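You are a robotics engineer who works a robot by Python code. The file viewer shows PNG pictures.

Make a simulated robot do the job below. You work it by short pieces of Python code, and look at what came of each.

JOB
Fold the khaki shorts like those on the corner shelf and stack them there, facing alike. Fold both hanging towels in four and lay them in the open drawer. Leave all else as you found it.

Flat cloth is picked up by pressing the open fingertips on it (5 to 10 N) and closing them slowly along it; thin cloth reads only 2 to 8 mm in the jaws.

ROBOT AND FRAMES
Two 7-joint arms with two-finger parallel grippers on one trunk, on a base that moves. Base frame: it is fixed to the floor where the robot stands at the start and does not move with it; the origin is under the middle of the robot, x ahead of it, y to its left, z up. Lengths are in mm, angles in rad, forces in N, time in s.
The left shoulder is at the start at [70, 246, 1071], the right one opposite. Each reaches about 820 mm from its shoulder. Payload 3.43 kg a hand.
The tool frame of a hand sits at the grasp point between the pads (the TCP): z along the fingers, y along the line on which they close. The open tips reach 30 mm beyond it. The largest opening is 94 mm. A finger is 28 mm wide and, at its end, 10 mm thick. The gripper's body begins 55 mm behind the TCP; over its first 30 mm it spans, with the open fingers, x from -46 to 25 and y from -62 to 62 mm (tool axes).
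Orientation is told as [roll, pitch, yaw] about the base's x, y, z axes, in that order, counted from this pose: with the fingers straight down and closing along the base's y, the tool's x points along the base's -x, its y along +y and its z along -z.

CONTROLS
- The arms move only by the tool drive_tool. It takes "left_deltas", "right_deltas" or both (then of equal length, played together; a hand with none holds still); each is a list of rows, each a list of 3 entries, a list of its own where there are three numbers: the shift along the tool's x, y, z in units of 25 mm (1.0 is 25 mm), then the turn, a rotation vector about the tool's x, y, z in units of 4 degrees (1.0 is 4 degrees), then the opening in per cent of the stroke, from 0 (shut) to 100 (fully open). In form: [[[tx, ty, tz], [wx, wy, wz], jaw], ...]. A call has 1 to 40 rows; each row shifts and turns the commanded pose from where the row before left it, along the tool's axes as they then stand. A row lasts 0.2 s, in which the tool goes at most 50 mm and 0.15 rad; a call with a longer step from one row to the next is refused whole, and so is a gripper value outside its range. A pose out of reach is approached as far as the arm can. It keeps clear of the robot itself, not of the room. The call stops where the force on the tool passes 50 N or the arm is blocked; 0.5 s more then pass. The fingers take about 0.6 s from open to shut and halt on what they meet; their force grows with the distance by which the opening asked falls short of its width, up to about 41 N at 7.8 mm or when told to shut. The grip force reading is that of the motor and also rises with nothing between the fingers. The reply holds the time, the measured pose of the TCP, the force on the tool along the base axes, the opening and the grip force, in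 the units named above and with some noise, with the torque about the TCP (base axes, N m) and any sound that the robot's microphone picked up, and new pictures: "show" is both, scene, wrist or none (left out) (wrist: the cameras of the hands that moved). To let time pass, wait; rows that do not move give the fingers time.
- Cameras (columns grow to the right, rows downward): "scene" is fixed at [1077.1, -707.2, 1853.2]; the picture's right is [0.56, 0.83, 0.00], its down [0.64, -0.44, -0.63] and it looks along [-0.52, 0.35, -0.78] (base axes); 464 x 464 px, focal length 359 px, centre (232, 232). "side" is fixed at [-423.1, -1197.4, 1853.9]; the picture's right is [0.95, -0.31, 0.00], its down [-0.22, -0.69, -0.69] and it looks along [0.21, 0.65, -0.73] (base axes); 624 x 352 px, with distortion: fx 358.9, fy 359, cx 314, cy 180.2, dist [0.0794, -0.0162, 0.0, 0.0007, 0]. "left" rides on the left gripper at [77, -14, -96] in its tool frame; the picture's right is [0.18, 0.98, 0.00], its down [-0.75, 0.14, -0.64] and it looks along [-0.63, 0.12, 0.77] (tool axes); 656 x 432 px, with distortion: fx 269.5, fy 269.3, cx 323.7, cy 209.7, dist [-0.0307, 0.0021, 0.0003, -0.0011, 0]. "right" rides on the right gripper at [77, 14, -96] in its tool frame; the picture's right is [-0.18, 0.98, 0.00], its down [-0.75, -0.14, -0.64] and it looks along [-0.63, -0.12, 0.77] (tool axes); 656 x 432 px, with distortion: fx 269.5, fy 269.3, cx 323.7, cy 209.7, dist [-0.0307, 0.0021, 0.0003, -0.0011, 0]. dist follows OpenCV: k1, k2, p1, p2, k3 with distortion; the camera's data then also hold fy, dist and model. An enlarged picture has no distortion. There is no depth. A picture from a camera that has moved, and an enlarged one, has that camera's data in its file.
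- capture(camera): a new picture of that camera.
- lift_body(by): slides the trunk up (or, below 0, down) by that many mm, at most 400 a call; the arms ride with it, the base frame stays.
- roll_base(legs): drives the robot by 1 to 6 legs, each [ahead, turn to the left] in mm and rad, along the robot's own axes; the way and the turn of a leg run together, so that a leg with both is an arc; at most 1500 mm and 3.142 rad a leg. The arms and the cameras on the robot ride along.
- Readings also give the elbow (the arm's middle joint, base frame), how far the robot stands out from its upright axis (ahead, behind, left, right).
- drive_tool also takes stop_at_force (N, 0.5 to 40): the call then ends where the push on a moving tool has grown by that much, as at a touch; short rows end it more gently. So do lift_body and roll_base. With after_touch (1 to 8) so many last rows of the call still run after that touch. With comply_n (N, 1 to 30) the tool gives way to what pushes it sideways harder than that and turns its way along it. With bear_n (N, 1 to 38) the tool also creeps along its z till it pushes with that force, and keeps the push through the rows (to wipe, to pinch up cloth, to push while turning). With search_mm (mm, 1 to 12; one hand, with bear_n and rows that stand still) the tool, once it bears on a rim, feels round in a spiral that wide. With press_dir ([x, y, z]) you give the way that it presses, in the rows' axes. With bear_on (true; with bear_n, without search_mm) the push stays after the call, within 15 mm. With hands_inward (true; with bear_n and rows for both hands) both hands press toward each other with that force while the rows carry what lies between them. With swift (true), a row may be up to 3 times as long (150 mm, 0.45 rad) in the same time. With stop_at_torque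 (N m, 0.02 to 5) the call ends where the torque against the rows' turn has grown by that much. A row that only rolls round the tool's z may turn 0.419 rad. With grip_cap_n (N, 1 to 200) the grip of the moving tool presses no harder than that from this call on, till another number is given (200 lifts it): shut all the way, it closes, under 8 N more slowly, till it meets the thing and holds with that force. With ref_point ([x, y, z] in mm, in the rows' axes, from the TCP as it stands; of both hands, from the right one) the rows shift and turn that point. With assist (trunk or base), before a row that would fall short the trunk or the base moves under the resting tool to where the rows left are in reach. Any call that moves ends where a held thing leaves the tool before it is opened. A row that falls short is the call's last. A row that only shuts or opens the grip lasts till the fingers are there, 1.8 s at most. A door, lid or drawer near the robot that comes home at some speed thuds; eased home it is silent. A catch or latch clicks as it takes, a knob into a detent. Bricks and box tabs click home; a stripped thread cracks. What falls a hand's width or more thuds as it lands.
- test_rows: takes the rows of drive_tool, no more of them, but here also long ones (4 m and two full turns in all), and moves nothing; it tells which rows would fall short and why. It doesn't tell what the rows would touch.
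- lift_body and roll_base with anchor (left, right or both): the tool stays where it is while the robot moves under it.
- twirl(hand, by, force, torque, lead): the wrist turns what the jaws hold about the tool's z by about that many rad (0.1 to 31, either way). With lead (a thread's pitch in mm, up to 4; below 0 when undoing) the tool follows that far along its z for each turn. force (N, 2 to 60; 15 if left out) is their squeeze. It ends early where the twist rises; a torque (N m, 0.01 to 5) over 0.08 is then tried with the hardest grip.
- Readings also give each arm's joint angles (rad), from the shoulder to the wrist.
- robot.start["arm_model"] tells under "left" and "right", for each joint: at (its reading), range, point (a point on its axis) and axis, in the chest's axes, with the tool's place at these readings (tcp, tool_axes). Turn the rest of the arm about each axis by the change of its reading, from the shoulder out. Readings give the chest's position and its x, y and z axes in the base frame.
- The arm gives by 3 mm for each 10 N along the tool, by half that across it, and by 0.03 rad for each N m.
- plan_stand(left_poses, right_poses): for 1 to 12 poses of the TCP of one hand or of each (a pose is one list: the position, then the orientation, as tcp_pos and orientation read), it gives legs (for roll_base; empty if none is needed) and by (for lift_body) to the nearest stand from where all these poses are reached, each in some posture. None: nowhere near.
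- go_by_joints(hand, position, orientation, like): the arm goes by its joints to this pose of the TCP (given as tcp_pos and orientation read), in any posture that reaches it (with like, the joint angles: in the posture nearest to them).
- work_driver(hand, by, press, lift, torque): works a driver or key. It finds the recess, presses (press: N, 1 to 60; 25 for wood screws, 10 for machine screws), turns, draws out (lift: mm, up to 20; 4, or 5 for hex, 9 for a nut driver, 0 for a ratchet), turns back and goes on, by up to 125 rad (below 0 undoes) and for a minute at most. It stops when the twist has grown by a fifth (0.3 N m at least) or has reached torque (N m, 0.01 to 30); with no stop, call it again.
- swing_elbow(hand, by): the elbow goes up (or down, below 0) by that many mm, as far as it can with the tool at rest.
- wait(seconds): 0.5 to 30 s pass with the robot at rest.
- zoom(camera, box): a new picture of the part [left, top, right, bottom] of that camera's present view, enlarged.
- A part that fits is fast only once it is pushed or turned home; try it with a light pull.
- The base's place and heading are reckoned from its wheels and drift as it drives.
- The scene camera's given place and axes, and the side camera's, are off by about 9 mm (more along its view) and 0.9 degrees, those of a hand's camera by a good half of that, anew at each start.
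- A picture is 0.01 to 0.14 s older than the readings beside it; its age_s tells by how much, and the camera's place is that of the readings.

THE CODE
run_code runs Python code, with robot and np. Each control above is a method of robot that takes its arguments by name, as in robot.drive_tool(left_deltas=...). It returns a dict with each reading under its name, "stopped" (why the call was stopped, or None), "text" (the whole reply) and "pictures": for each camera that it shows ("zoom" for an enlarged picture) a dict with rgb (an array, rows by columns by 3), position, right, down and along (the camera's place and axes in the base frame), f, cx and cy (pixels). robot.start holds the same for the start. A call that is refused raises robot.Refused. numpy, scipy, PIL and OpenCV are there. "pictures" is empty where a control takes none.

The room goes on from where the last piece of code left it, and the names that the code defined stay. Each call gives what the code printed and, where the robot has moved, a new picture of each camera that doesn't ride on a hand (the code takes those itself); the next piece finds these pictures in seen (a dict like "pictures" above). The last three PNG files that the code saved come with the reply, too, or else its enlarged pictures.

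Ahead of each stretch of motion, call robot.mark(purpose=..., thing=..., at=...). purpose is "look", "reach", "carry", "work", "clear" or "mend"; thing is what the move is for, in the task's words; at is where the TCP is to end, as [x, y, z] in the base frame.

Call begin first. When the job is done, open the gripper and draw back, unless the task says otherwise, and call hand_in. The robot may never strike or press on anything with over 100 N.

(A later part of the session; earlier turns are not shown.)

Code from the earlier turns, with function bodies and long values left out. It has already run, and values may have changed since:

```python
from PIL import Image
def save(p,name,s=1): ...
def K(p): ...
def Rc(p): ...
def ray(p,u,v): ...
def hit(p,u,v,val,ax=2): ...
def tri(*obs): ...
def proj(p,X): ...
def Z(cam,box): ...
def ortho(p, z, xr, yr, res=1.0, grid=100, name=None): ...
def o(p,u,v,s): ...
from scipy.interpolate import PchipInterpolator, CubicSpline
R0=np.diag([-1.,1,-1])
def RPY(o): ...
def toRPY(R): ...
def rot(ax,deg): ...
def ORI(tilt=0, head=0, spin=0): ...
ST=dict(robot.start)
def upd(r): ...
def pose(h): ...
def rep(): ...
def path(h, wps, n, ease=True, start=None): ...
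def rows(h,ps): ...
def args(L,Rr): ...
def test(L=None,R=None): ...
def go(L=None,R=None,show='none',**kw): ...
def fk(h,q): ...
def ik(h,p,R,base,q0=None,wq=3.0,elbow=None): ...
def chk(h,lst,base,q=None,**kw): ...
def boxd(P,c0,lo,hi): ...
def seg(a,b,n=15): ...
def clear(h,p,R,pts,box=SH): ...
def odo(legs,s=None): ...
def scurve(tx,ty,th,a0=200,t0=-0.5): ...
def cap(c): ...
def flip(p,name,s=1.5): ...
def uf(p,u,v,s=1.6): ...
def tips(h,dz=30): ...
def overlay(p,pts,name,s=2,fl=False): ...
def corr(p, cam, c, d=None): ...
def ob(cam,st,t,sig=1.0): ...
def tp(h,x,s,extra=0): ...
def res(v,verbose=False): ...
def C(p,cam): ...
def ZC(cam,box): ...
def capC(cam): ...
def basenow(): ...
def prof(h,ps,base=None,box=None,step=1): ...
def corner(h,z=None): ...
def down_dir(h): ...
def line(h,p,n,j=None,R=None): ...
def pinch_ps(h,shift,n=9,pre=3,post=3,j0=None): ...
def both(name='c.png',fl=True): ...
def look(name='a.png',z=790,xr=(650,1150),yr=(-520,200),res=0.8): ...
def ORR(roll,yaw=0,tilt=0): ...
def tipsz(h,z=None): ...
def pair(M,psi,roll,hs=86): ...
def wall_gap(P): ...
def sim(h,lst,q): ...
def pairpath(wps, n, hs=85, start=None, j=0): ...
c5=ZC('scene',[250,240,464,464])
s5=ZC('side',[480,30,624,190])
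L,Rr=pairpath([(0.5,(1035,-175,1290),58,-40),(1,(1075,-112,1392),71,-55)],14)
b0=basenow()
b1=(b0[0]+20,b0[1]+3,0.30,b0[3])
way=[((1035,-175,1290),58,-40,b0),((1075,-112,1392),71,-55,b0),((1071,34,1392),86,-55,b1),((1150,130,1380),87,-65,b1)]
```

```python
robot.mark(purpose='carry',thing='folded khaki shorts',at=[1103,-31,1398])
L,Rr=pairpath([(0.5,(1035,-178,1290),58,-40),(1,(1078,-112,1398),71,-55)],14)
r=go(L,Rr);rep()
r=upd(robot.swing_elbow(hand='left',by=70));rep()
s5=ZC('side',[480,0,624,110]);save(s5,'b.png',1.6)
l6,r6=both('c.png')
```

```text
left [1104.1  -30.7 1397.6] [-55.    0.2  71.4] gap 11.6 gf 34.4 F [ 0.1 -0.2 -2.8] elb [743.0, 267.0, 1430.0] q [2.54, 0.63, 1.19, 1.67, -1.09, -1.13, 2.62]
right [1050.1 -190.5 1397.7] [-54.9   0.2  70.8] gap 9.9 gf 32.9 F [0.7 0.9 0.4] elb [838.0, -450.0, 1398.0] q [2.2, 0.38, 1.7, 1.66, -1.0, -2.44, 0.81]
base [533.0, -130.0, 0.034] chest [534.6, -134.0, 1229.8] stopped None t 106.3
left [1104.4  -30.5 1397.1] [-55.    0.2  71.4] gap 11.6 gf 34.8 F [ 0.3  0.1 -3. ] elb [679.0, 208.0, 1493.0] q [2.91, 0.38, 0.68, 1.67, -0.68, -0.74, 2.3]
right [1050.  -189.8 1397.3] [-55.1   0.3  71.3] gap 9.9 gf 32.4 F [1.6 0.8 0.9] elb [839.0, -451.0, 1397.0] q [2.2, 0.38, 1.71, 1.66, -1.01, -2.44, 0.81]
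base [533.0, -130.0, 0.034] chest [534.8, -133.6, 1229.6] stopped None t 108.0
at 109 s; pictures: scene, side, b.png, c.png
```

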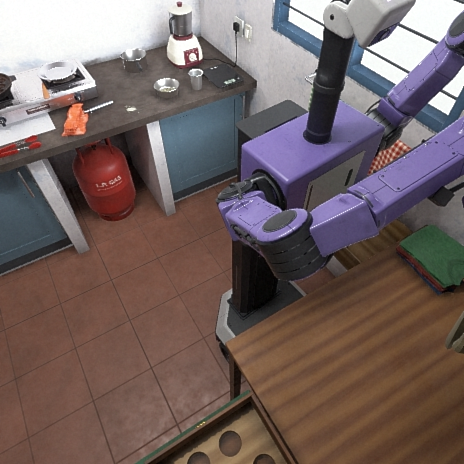

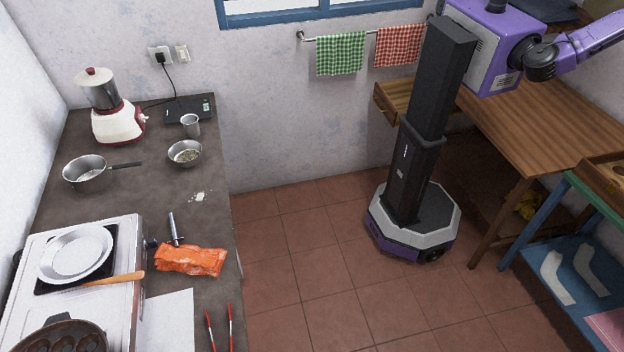

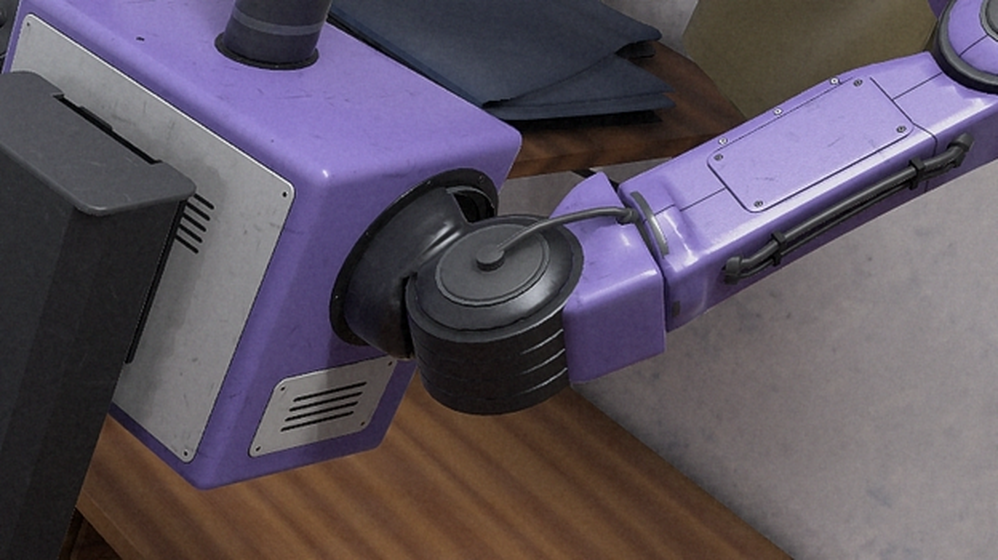

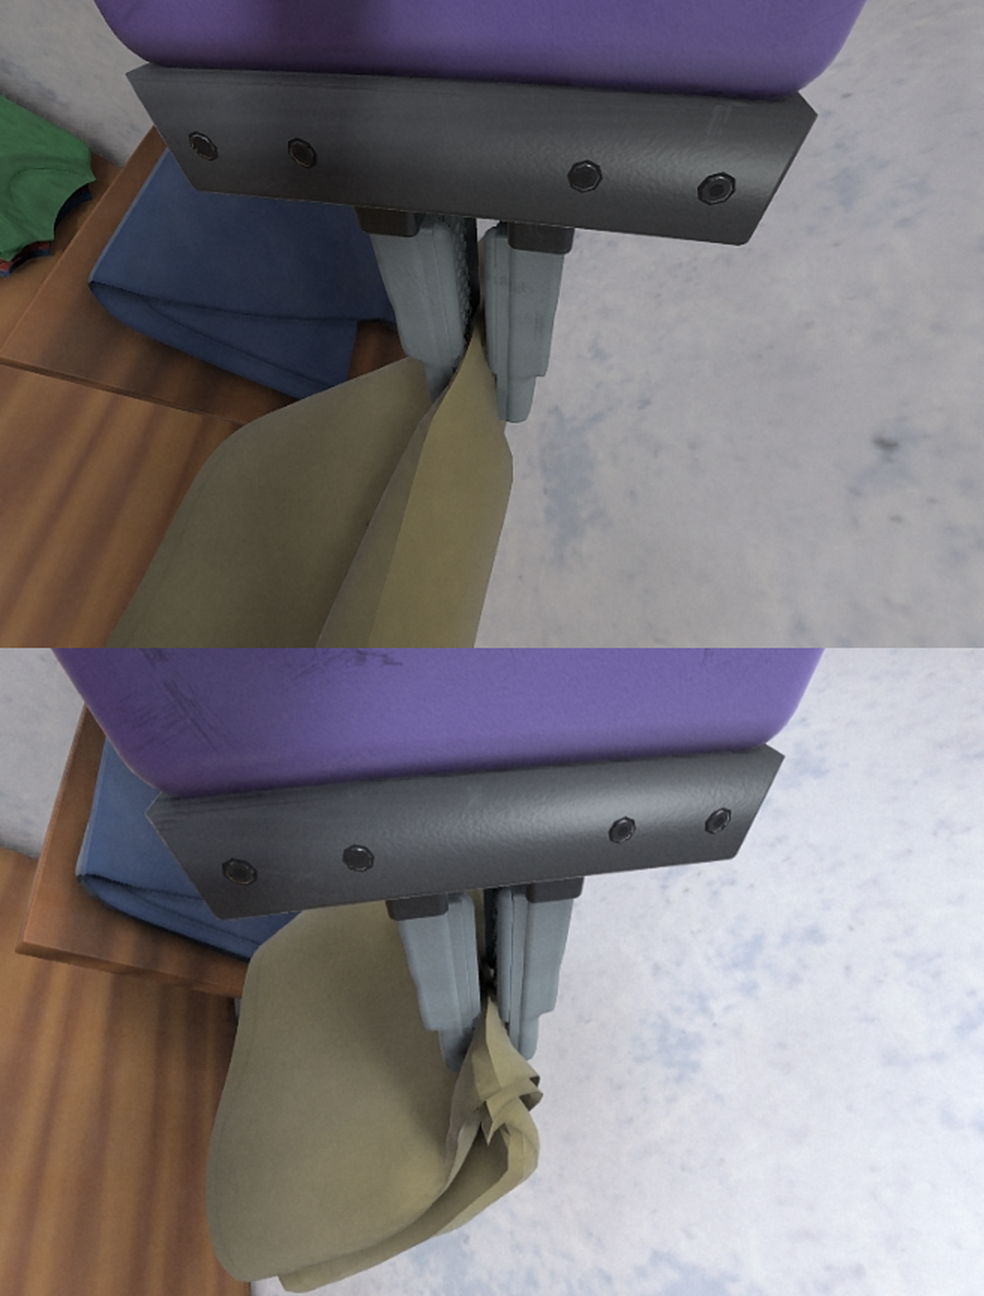

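```python
robot.mark(purpose='carry',thing='folded khaki shorts',at=[1080,120,1398])
r=upd(robot.roll_base(legs=[[22,0.27]]));rep()
s5=ZC('side',[480,0,624,110]);save(s5,'b.png',1.6)
l6,r6=both('c.png')
```

```text
left [1076.8  124.1 1397.5] [-55.1   0.1  87. ] gap 11.2 gf 33.9 F [ 0.6 -0.4 -2.2] elb [603.0, 238.0, 1492.0] q [2.91, 0.38, 0.68, 1.67, -0.68, -0.74, 2.3]
right [1067.3  -44.5 1397.1] [-55.2   0.3  86.9] gap 9.6 gf 31.9 F [0.7 0.9 0.4] elb [935.0, -353.0, 1397.0] q [2.2, 0.38, 1.71, 1.66, -1.01, -2.43, 0.81]
base [555.3, -130.0, 0.305] chest [556.0, -129.3, 1229.6] stopped None t 110.6
at 112 s; pictures: scene, side, b.png, c.png
```

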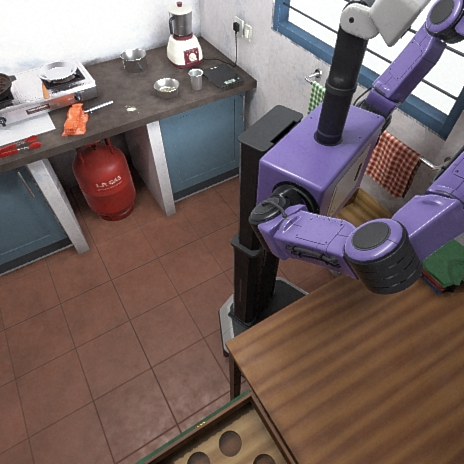

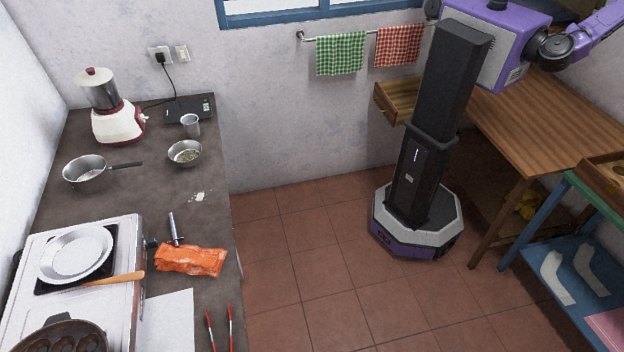

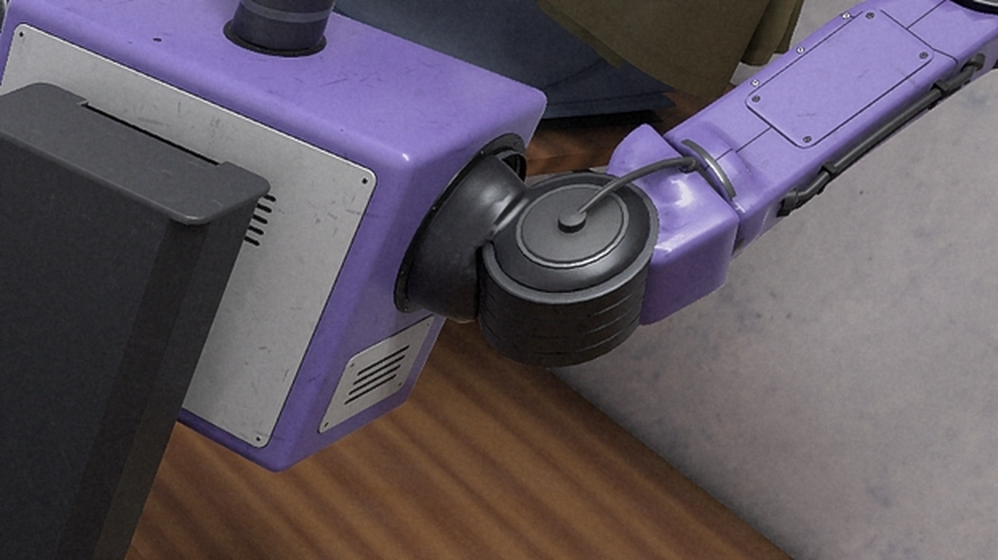

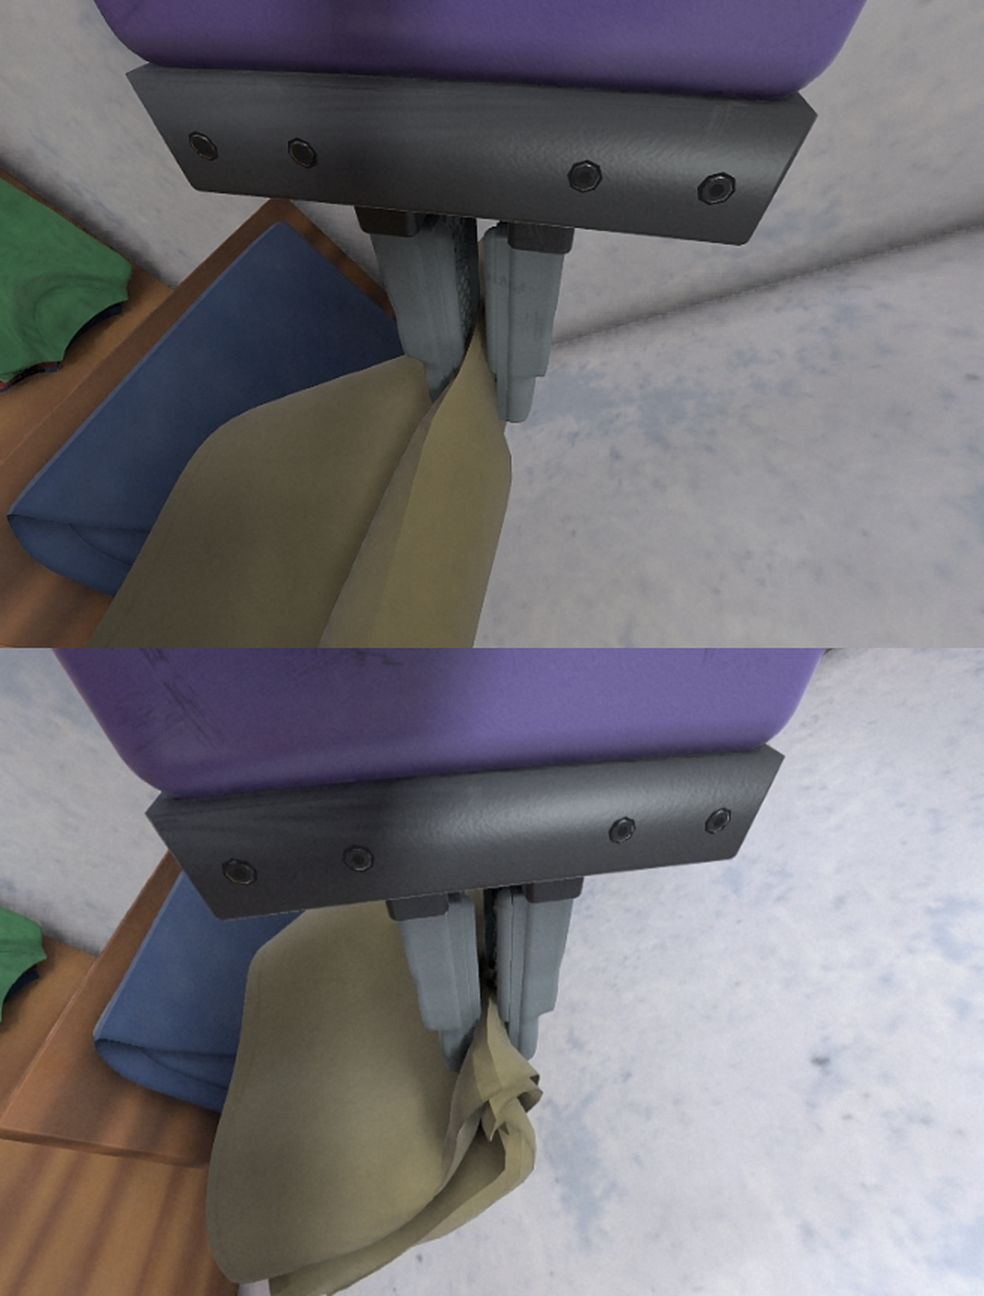

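```python
def ul(p,u,v): return uf(p,u,v,1.5)
def ur(p,u,v): return uf(p,u,v-648,1.5)
print('blue right',tri(ul(l6,8,516),ur(r6,95,1040)),hit(*ul(l6,8,516),1128))
print('blue left',hit(*ul(l6,281,222),1128),'shelf FL',hit(*ul(l6,283,197),1099),'shelf FR',hit(*ur(r6,2,1128),1099))
print('inner hem corner',tri(ul(l6,225,420),ur(r6,255,955)))
print('outer hem corner',tri(ur(r6,228,1280),o(s5,678,92,1.6)))
print('corner of room',hit(*ul(l6,556,346),1345,0),hit(*ul(l6,980,222),1345,0))
print('waist bottom',hit(*o(s5,770,65,1.6),-10,1),hit(*o(s5,770,65,1.6),-40,1))
```

```text
blue right (array([1032.9,   55.6, 1127.6]), [1.3, 1.3]) [1031.6   55.9 1128. ]
blue left [1051.5  324.6 1128. ] shelf FL [1042.7  375.5 1099. ] shelf FR [1015.1    4.3 1099. ]
inner hem corner (array([1090.5,  128. , 1186.1]), [5.9, 5.9])
outer hem corner (array([1101.2,  -82.8, 1186.9]), [12.4, 12.4])
corner of room [1345.   343.1 1254.6] [1345.   352.  1622.6]
waist bottom [1275.3  -10.  1155.4] [1231.9  -40.  1173.2]
at 112 s; pictures: none, as the robot has not moved
```

```python
robot.mark(purpose='carry',thing='folded khaki shorts',at=[1232,252,1378])
L,Rr=pairpath([(0.5,(1160,120,1396),86,-60),(1,(1228,166,1380),86,-64)],10)
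L2,R2=pairpath([(0.15,(1222,167,1338),86,-64),(0.85,(1080,177,1188),86,-67),(1,(1050,179,1163),86,-68)],18,start=((1228,166,1380),86,-64))
test(L+L2,Rr+R2)
b0=basenow()
qL=sim('left',[((p,R),b0) for p,R,j in (L+L2)[::3]+L2[-1:]],ST['left_joint angles'])
r=go(L,Rr);rep()
s5=ZC('side',[500,0,624,70]);save(s5,'b.png',1.6)
l6,r6=both('c.png')
```

```text
left_deltas max step 30.5 mm 1.2 deg
right_deltas max step 30.0 mm 1.2 deg
every row is in reach
l [1085.  133. 1397.] err 0 [2.88, 0.39, 0.68, 1.64, -0.69, -0.73, 2.27] elb [ 609.  244. 1489.] [337. 320. 235. 437.] wall 100
l [1146.  189. 1397.] err 0 [2.66, 0.42, 0.72, 1.41, -0.71, -0.69, 2.08] elb [ 657.  266. 1461.] [315. 298. 232. 390.] wall 74
l [1202.  231. 1391.] err 0 [2.45, 0.4, 0.8, 1.14, -0.69, -0.68, 1.89] elb [ 704.  273. 1428.] [294. 277. 224. 340.] wall 52
l [1234.  251. 1380.] err 0 [2.31, 0.36, 0.87, 0.96, -0.66, -0.66, 1.77] elb [ 733.  270. 1403.] [274. 260. 211. 304.] wall 44
l [1230.  252. 1345.] err 0 [2.33, 0.4, 0.8, 1.09, -0.73, -0.54, 1.8] elb [ 725.  280. 1404.] [243. 226. 176. 299.] wall 38
l [1209.  254. 1299.] err 0 [2.41, 0.44, 0.64, 1.31, -0.83, -0.34, 1.86] elb [ 705.  289. 1414.] [196. 179. 130. 305.] wall 33
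l [1169.  256. 1257.] err 0 [2.57, 0.42, 0.39, 1.58, -0.87, -0.06, 1.88] elb [ 678.  279. 1441.] [159. 142.  87. 327.] wall 44
l [1122.  259. 1218.] err 0 [2.69, 0.35, 0.19, 1.82, -0.83, 0.22, 1.77] elb [ 659.  261. 1463.] [142. 125.  48. 345.] wall 46
l [1080.  262. 1183.] err 0 [2.74, 0.33, 0.07, 2.01, -0.82, 0.44, 1.63] elb [ 648.  255. 1471.] [143. 126.  16. 353.] wall 47
l [1056.  264. 1163.] err 0 [2.76, 0.34, 0.02, 2.1, -0.83, 0.56, 1.55] elb [ 644.  257. 1472.] [152. 135.  13. 355.] wall 47
l [1056.  264. 1163.] err 0 [2.76, 0.34, 0.02, 2.1, -0.83, 0.56, 1.55] elb [ 644.  257. 1472.] [152. 135.  13. 355.] wall 47
left [1233.8  250.2 1380.7] [-63.8   0.1  85.8] gap 11.2 gf 32.8 F [-0.6 -1.  -2.8] elb [733.0, 267.0, 1404.0] q [2.31, 0.35, 0.85, 0.95, -0.63, -0.67, 1.76]
right [1222.    80.6 1380.7] [-64.    0.2  85.9] gap 9.6 gf 31.9 F [1.  1.3 1. ] elb [914.0, -191.0, 1349.0] q [2.0, -0.18, 1.65, 0.67, -1.8, -1.77, 0.13]
base [555.3, -130.0, 0.305] chest [556.1, -129.8, 1229.7] stopped None t 116.1
at 117 s; pictures: scene, side, b.png, c.png
```

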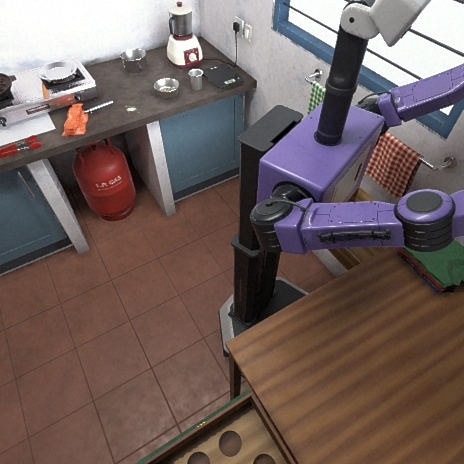

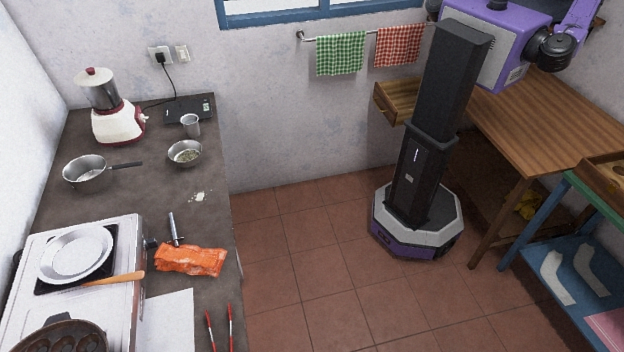

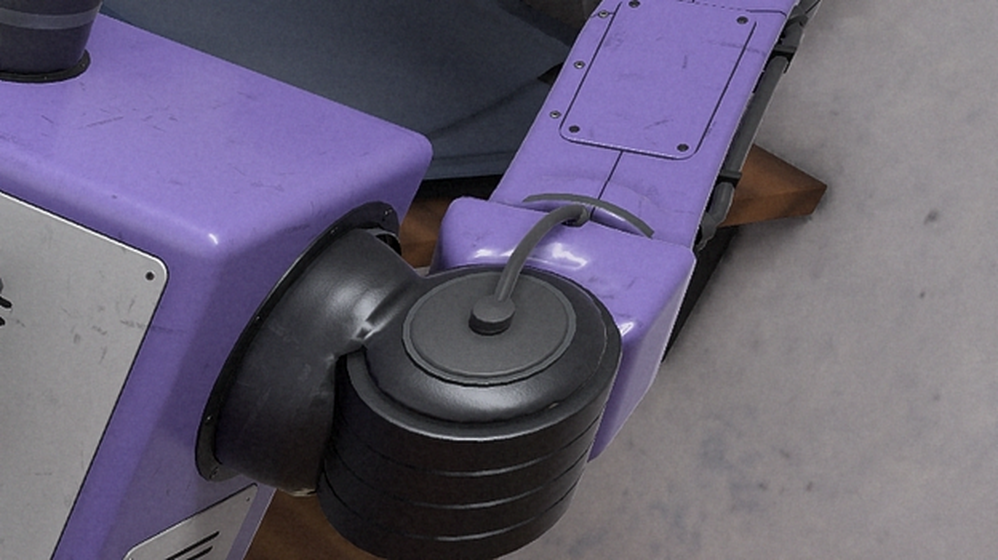

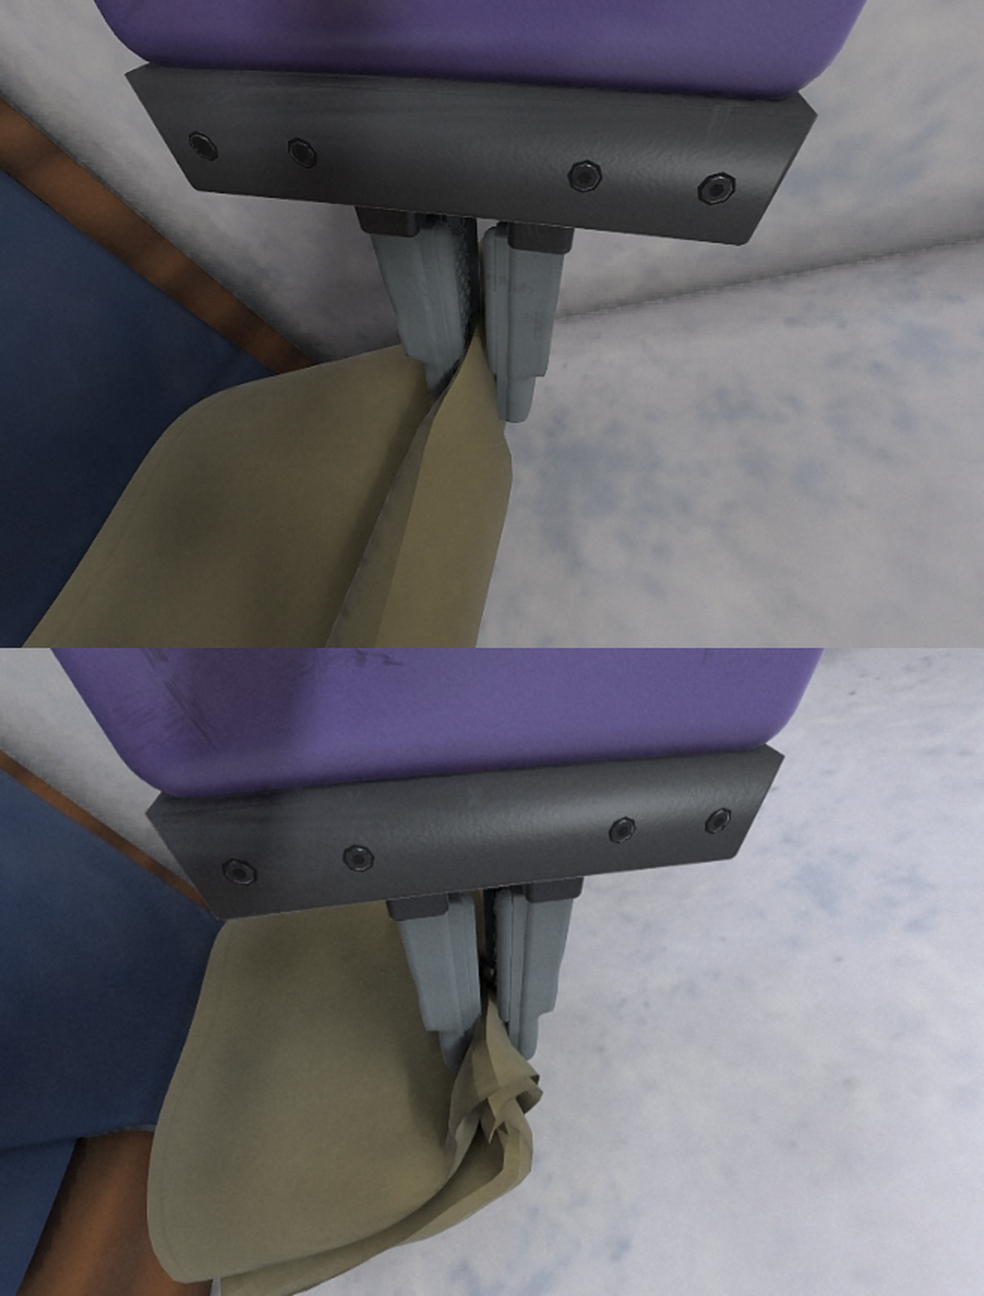

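```python
robot.mark(purpose='carry',thing='folded khaki shorts, lay on the stack',at=[1056,264,1163])
L,Rr=pairpath([(0.25,(1221,167,1338),86,-64),(1,(1128,174,1238),86,-66)],12)
r=go(L,Rr);rep()
s5=ZC('side',[500,0,624,70]);save(s5,'b.png',1.6)
l6,r6=both('c.png')
```

```text
left [1134.   258.2 1238. ] [-65.9  -0.1  86. ] gap 11.2 gf 33.6 F [ 0.2  0.3 -2.2] elb [659.0, 260.0, 1463.0] q [2.69, 0.36, 0.23, 1.76, -0.94, 0.14, 1.93]
right [1122.6   89.3 1237.4] [-65.9   0.1  86.2] gap 9.6 gf 32.0 F [1.4 1.4 2.3] elb [957.0, -234.0, 1298.0] q [1.81, 0.01, 1.55, 1.39, -1.72, -2.17, 0.81]
base [555.3, -130.0, 0.305] chest [555.9, -130.0, 1230.0] stopped None t 120.0
at 121 s; pictures: scene, side, b.png, c.png
```

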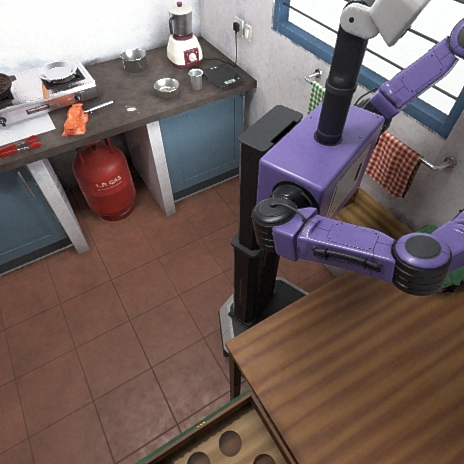

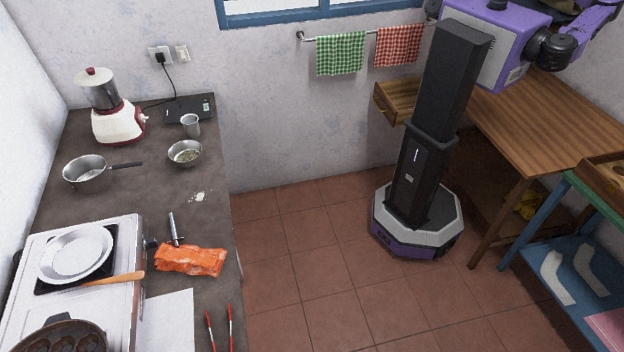

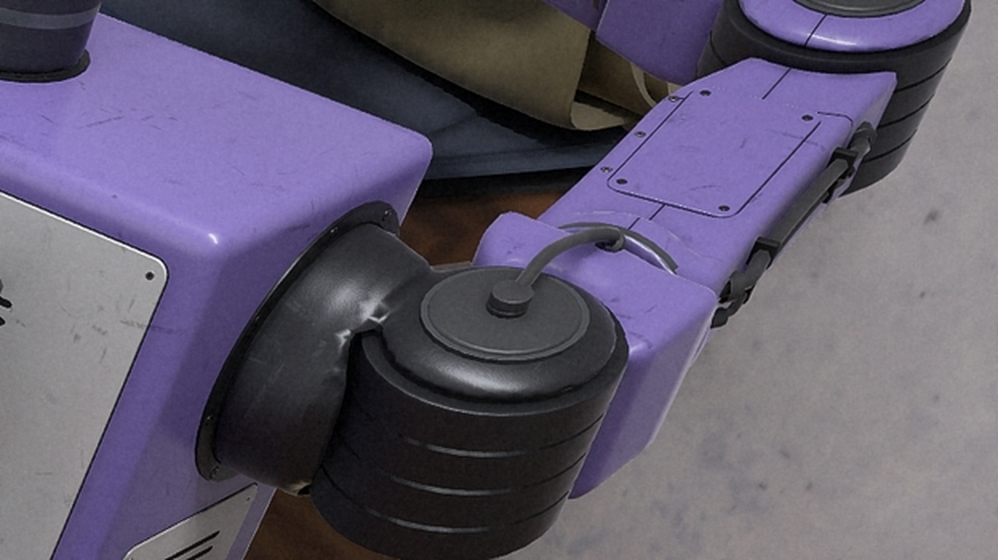

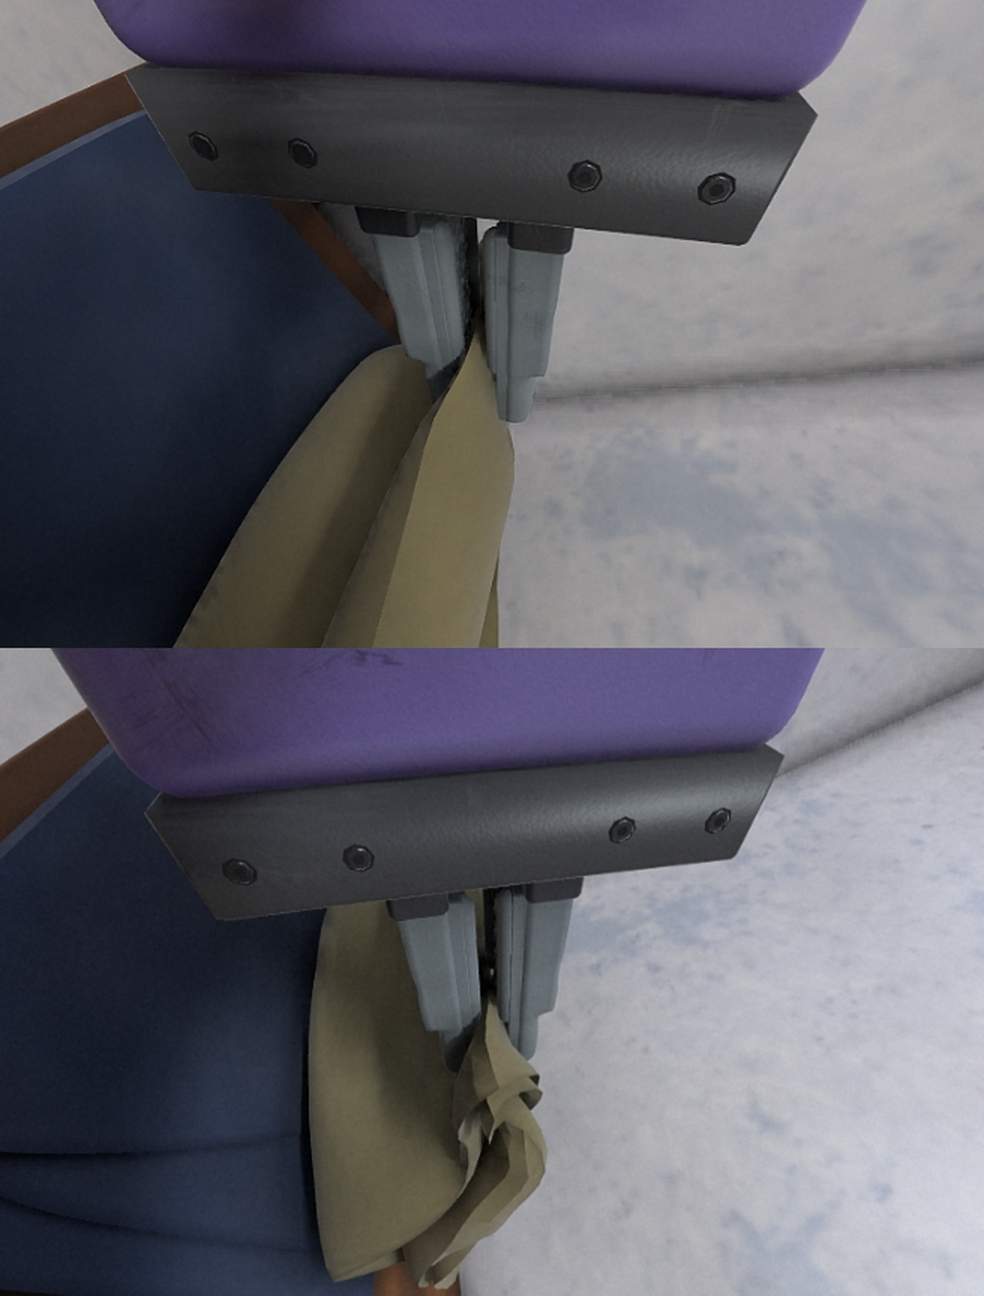

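```python
L,Rr=pairpath([(0.6,(1078,177,1190),86,-67),(1,(1046,179,1165),86,-68)],9)
r=go(L,Rr);rep()
s5=ZC('side',[500,0,624,70]);save(s5,'b.png',1.6)
l6,r6=both('c.png')
```

```text
left [1052.9  263.2 1165.3] [-68.2   0.1  86.2] gap 11.2 gf 32.9 F [ 1.   0.  -1.2] elb [651.0, 230.0, 1482.0] q [2.77, 0.23, -0.03, 2.11, -0.9, 0.64, 1.67]
right [1040.1   94.6 1164.5] [-68.   -0.5  85.9] gap 9.6 gf 31.9 F [0.4 1.3 2.4] elb [952.0, -215.0, 1282.0] q [1.77, -0.06, 1.43, 1.59, -1.54, -2.43, 1.26]
base [555.3, -130.0, 0.305] chest [556.1, -129.8, 1230.1] stopped None t 122.8
at 123 s; pictures: scene, side, b.png, c.png
```

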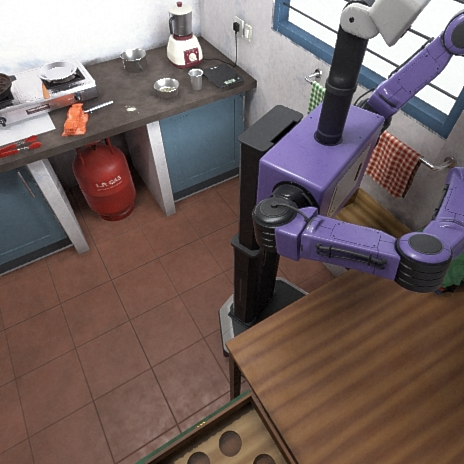

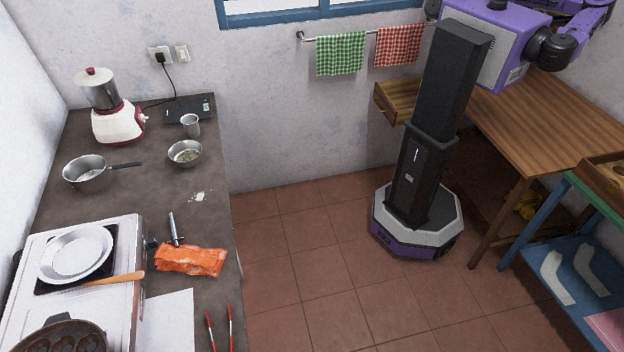

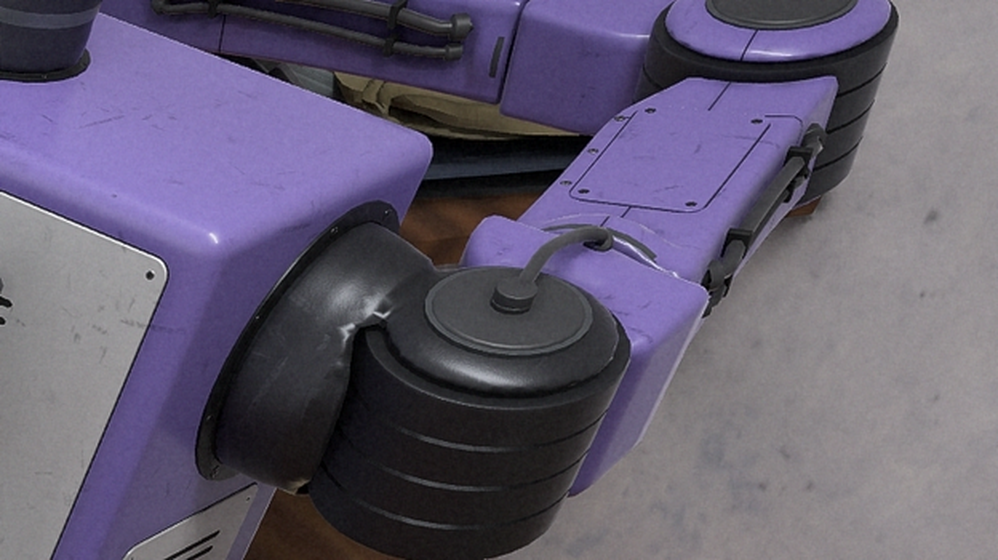

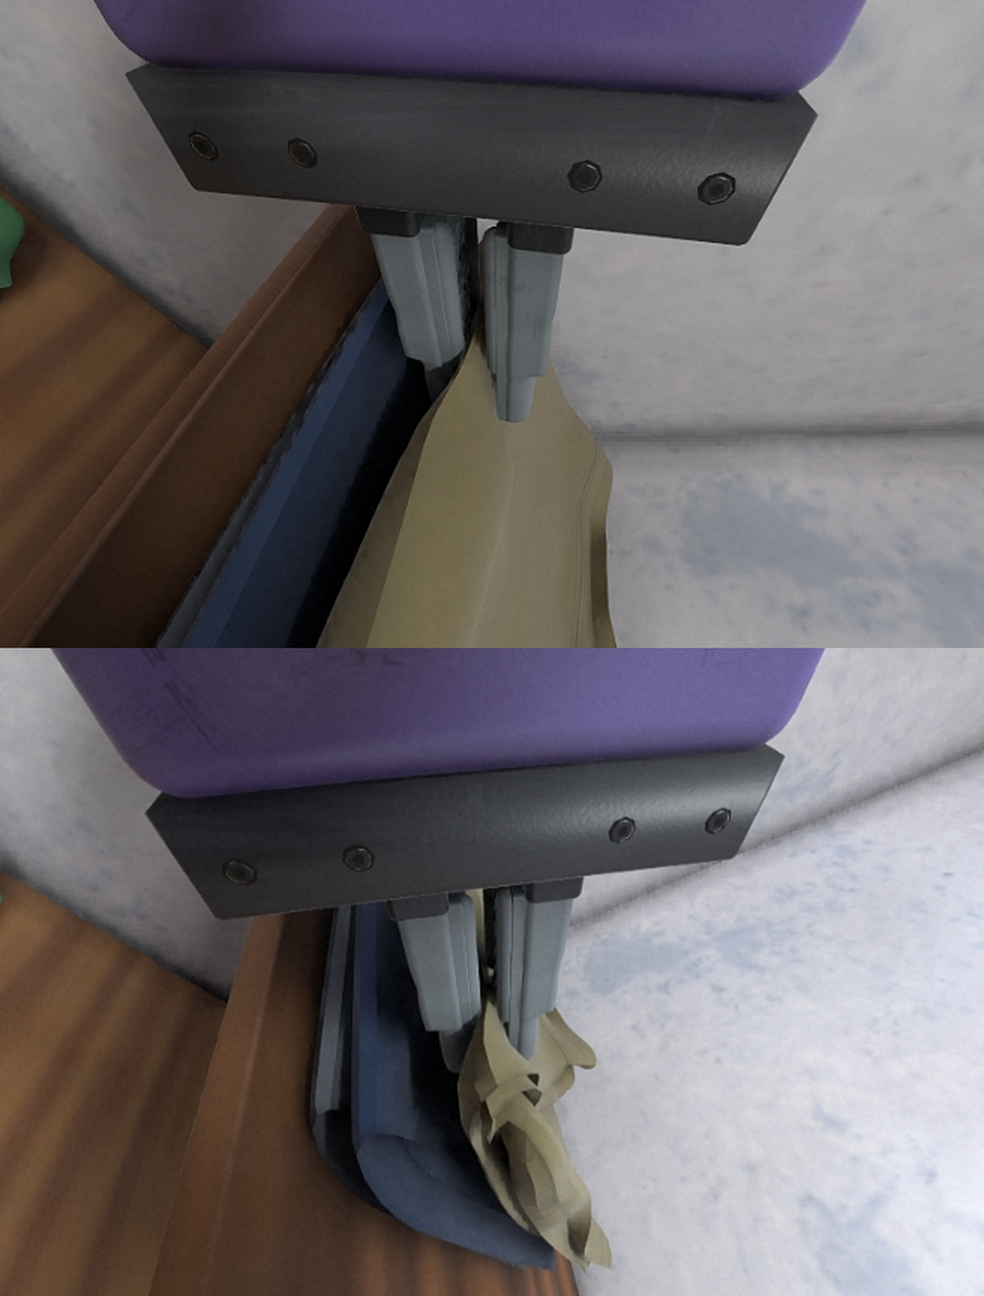

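```python
zl=ZC('left',[200,0,360,210]);zr=ZC('right',[220,10,380,210])
def rot90(p,name,s=1.6):
    im=Image.fromarray(np.asarray(p['rgb']).astype('uint8')).rotate(-90,expand=True);im.resize((int(im.width*s),int(im.height*s)),Image.LANCZOS).save(name)
rot90(zl,'a.png');rot90(zr,'b.png')
print('waist left end',hit(*ul(l6,612,465),305,1),hit(*ul(l6,612,465),280,1))
print('waist outer',hit(*ur(r6,596,1062),130,1),hit(*ur(r6,596,1062),1310,0),'hem outer',hit(*ur(r6,610,1265),1135))
```

```text
waist left end [1275.1  305.  1162.8] [1206.6  280.  1174.7]
waist outer [1234.7  130.  1183.4] [1310.   157.5 1181.5] hem outer [1316.4    6.  1135. ]
at 123 s; pictures: a.png, b.png
```

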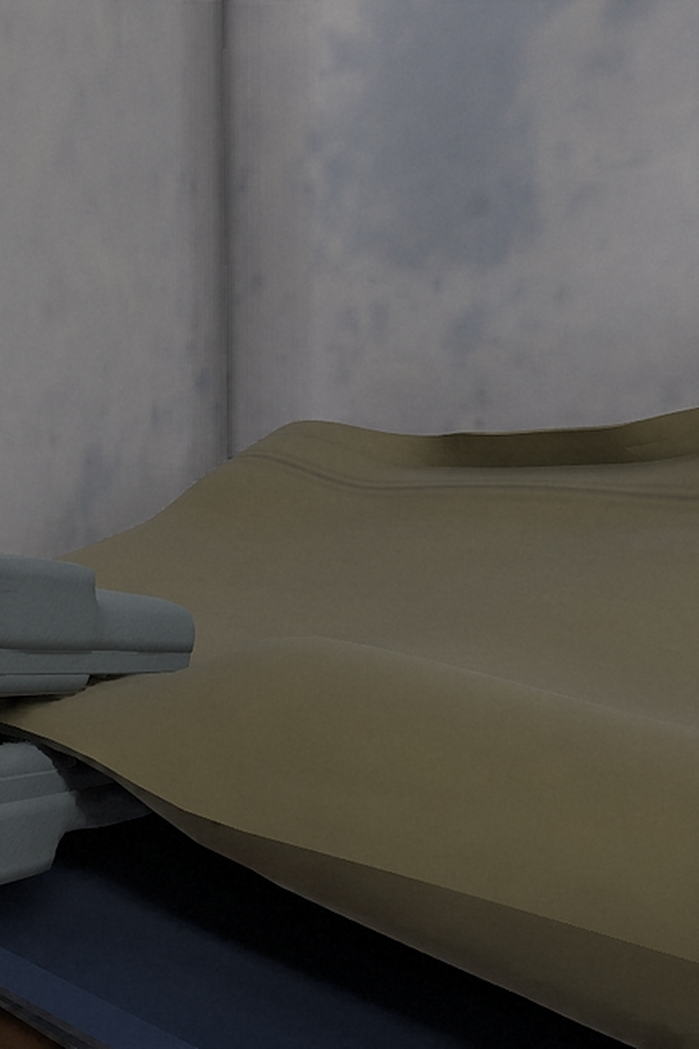

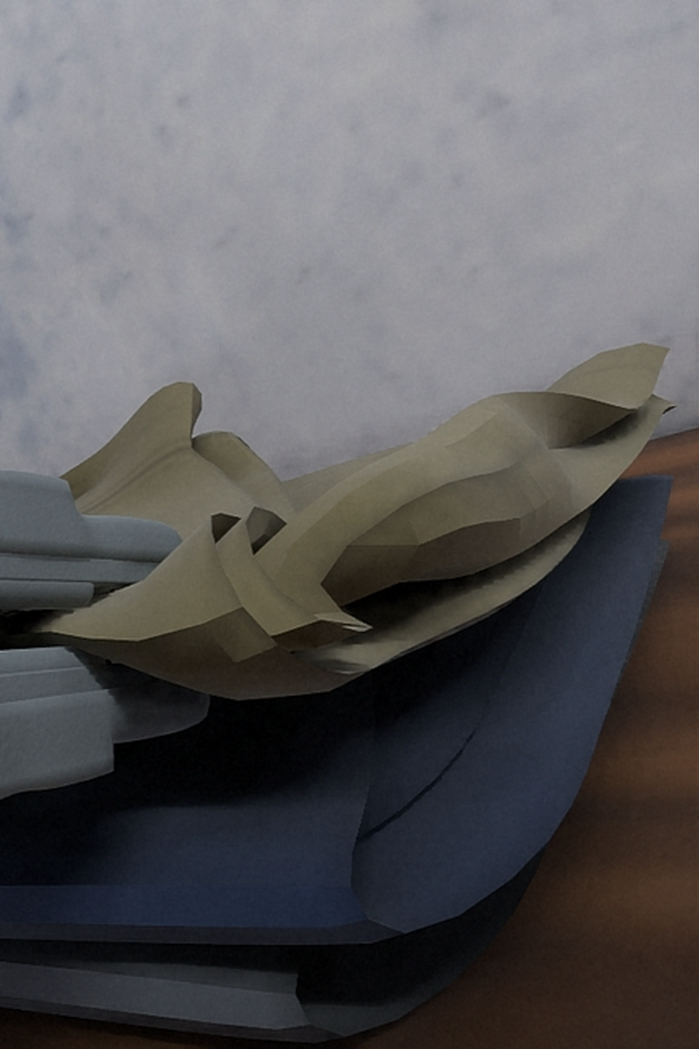

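```python
robot.mark(purpose='clear',thing='folded khaki shorts on the stack',at=[975,262,1190])
L,Rr=pairpath([(0.35,(1046,179,1168),86,-68),(0.75,(1000,180,1172),86,-68),(1,(975,178,1195),86,-66)],12)
js=[22,30,34,34,34,34,34,34,36,40,45,50]
L=[(p,R,j) for (p,R,_),j in zip(L,js)];Rr=[(p,R,j) for (p,R,_),j in zip(Rr,js)]
test(L,Rr)
r=go(L,Rr);rep()
s5=ZC('side',[500,0,624,70]);save(s5,'b.png',1.6)
l6=capC('left');r6=capC('right');rot90(l6,'a.png',1.6);rot90(r6,'c.png',1.6)
```

```text
left_deltas max step 14.9 mm 0.8 deg
right_deltas max step 14.9 mm 0.8 deg
every row is in reach
left [ 980.1  263.5 1193.6] [-66.   -0.2  86.1] gap 46.9 gf 0.1 F [-0.1  0.4 -1.6] elb [640.0, 101.0, 1505.0] q [2.96, -0.21, -0.29, 2.34, -1.24, 0.98, 2.09]
right [ 968.6   93.5 1195.5] [-66.3   0.1  86.2] gap 47.5 gf 0.1 F [0.8 1.1 2.2] elb [915.0, -197.0, 1355.0] q [2.05, -0.15, 1.38, 1.68, -1.16, -2.45, 1.45]
base [555.3, -130.0, 0.305] chest [555.6, -130.1, 1229.9] stopped None t 126.4
at 126 s; pictures: scene, side, b.png, a.png, c.png
```

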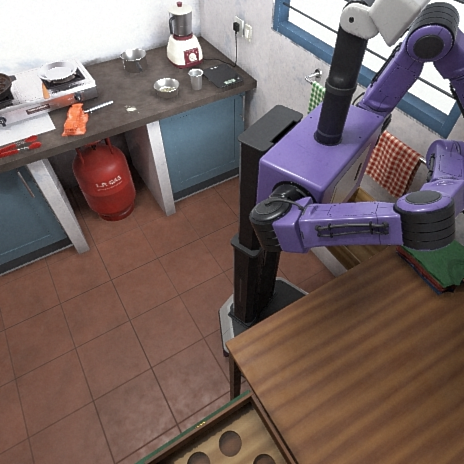

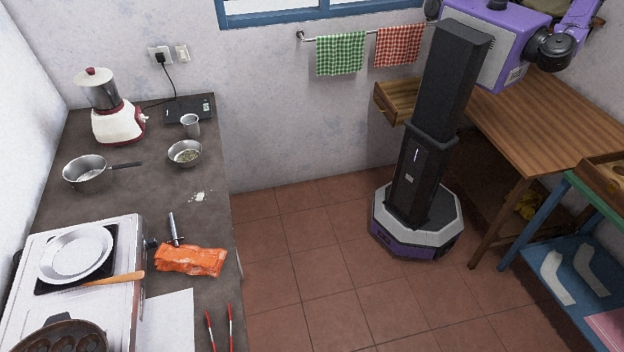

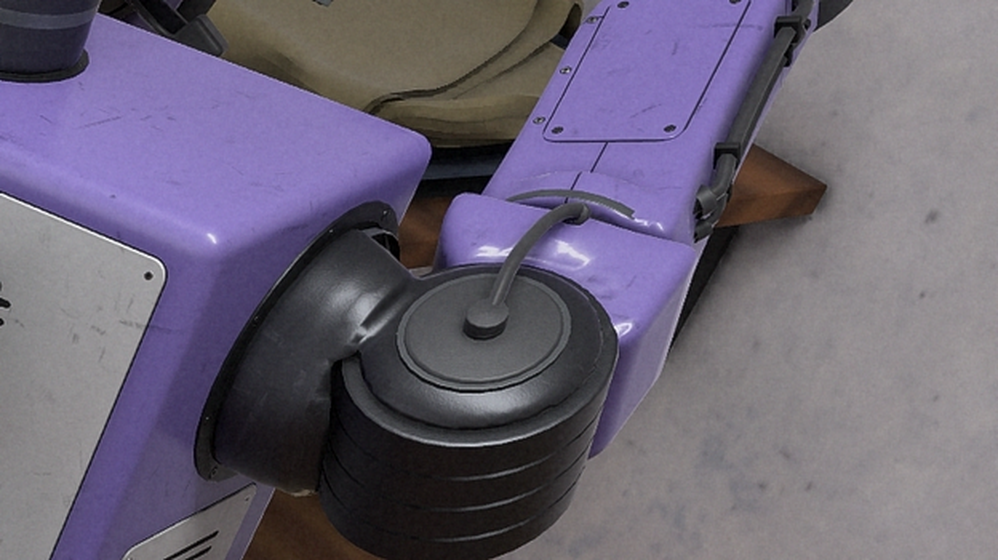

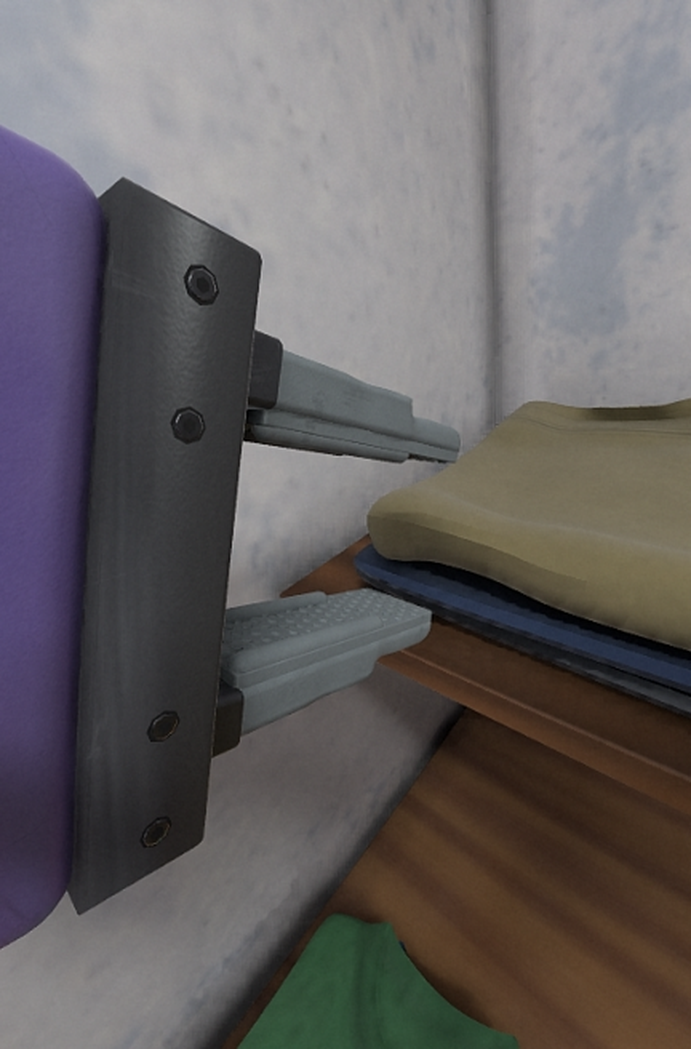

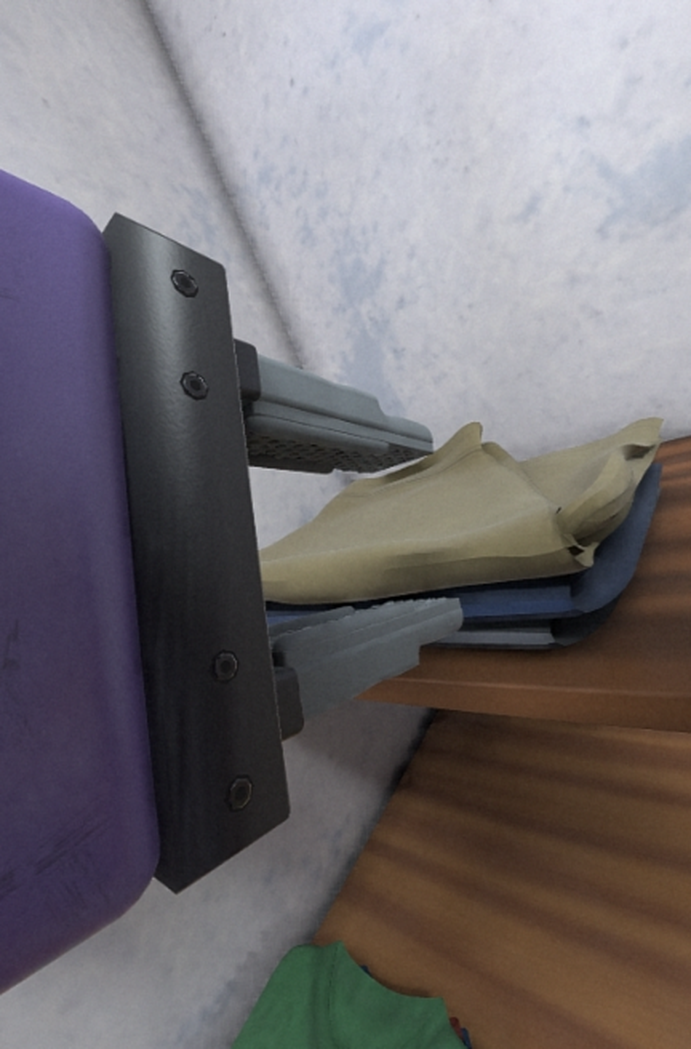

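```python
zl=ZC('left',[215,0,365,200]);zr=ZC('right',[235,0,415,240])
rot90(zl,'a.png');rot90(zr,'b.png')
zs=ZC('side',[535,0,595,34]);save(zs,'c.png',1.6)
```

```text
at 126 s; pictures: a.png, b.png, c.png
```

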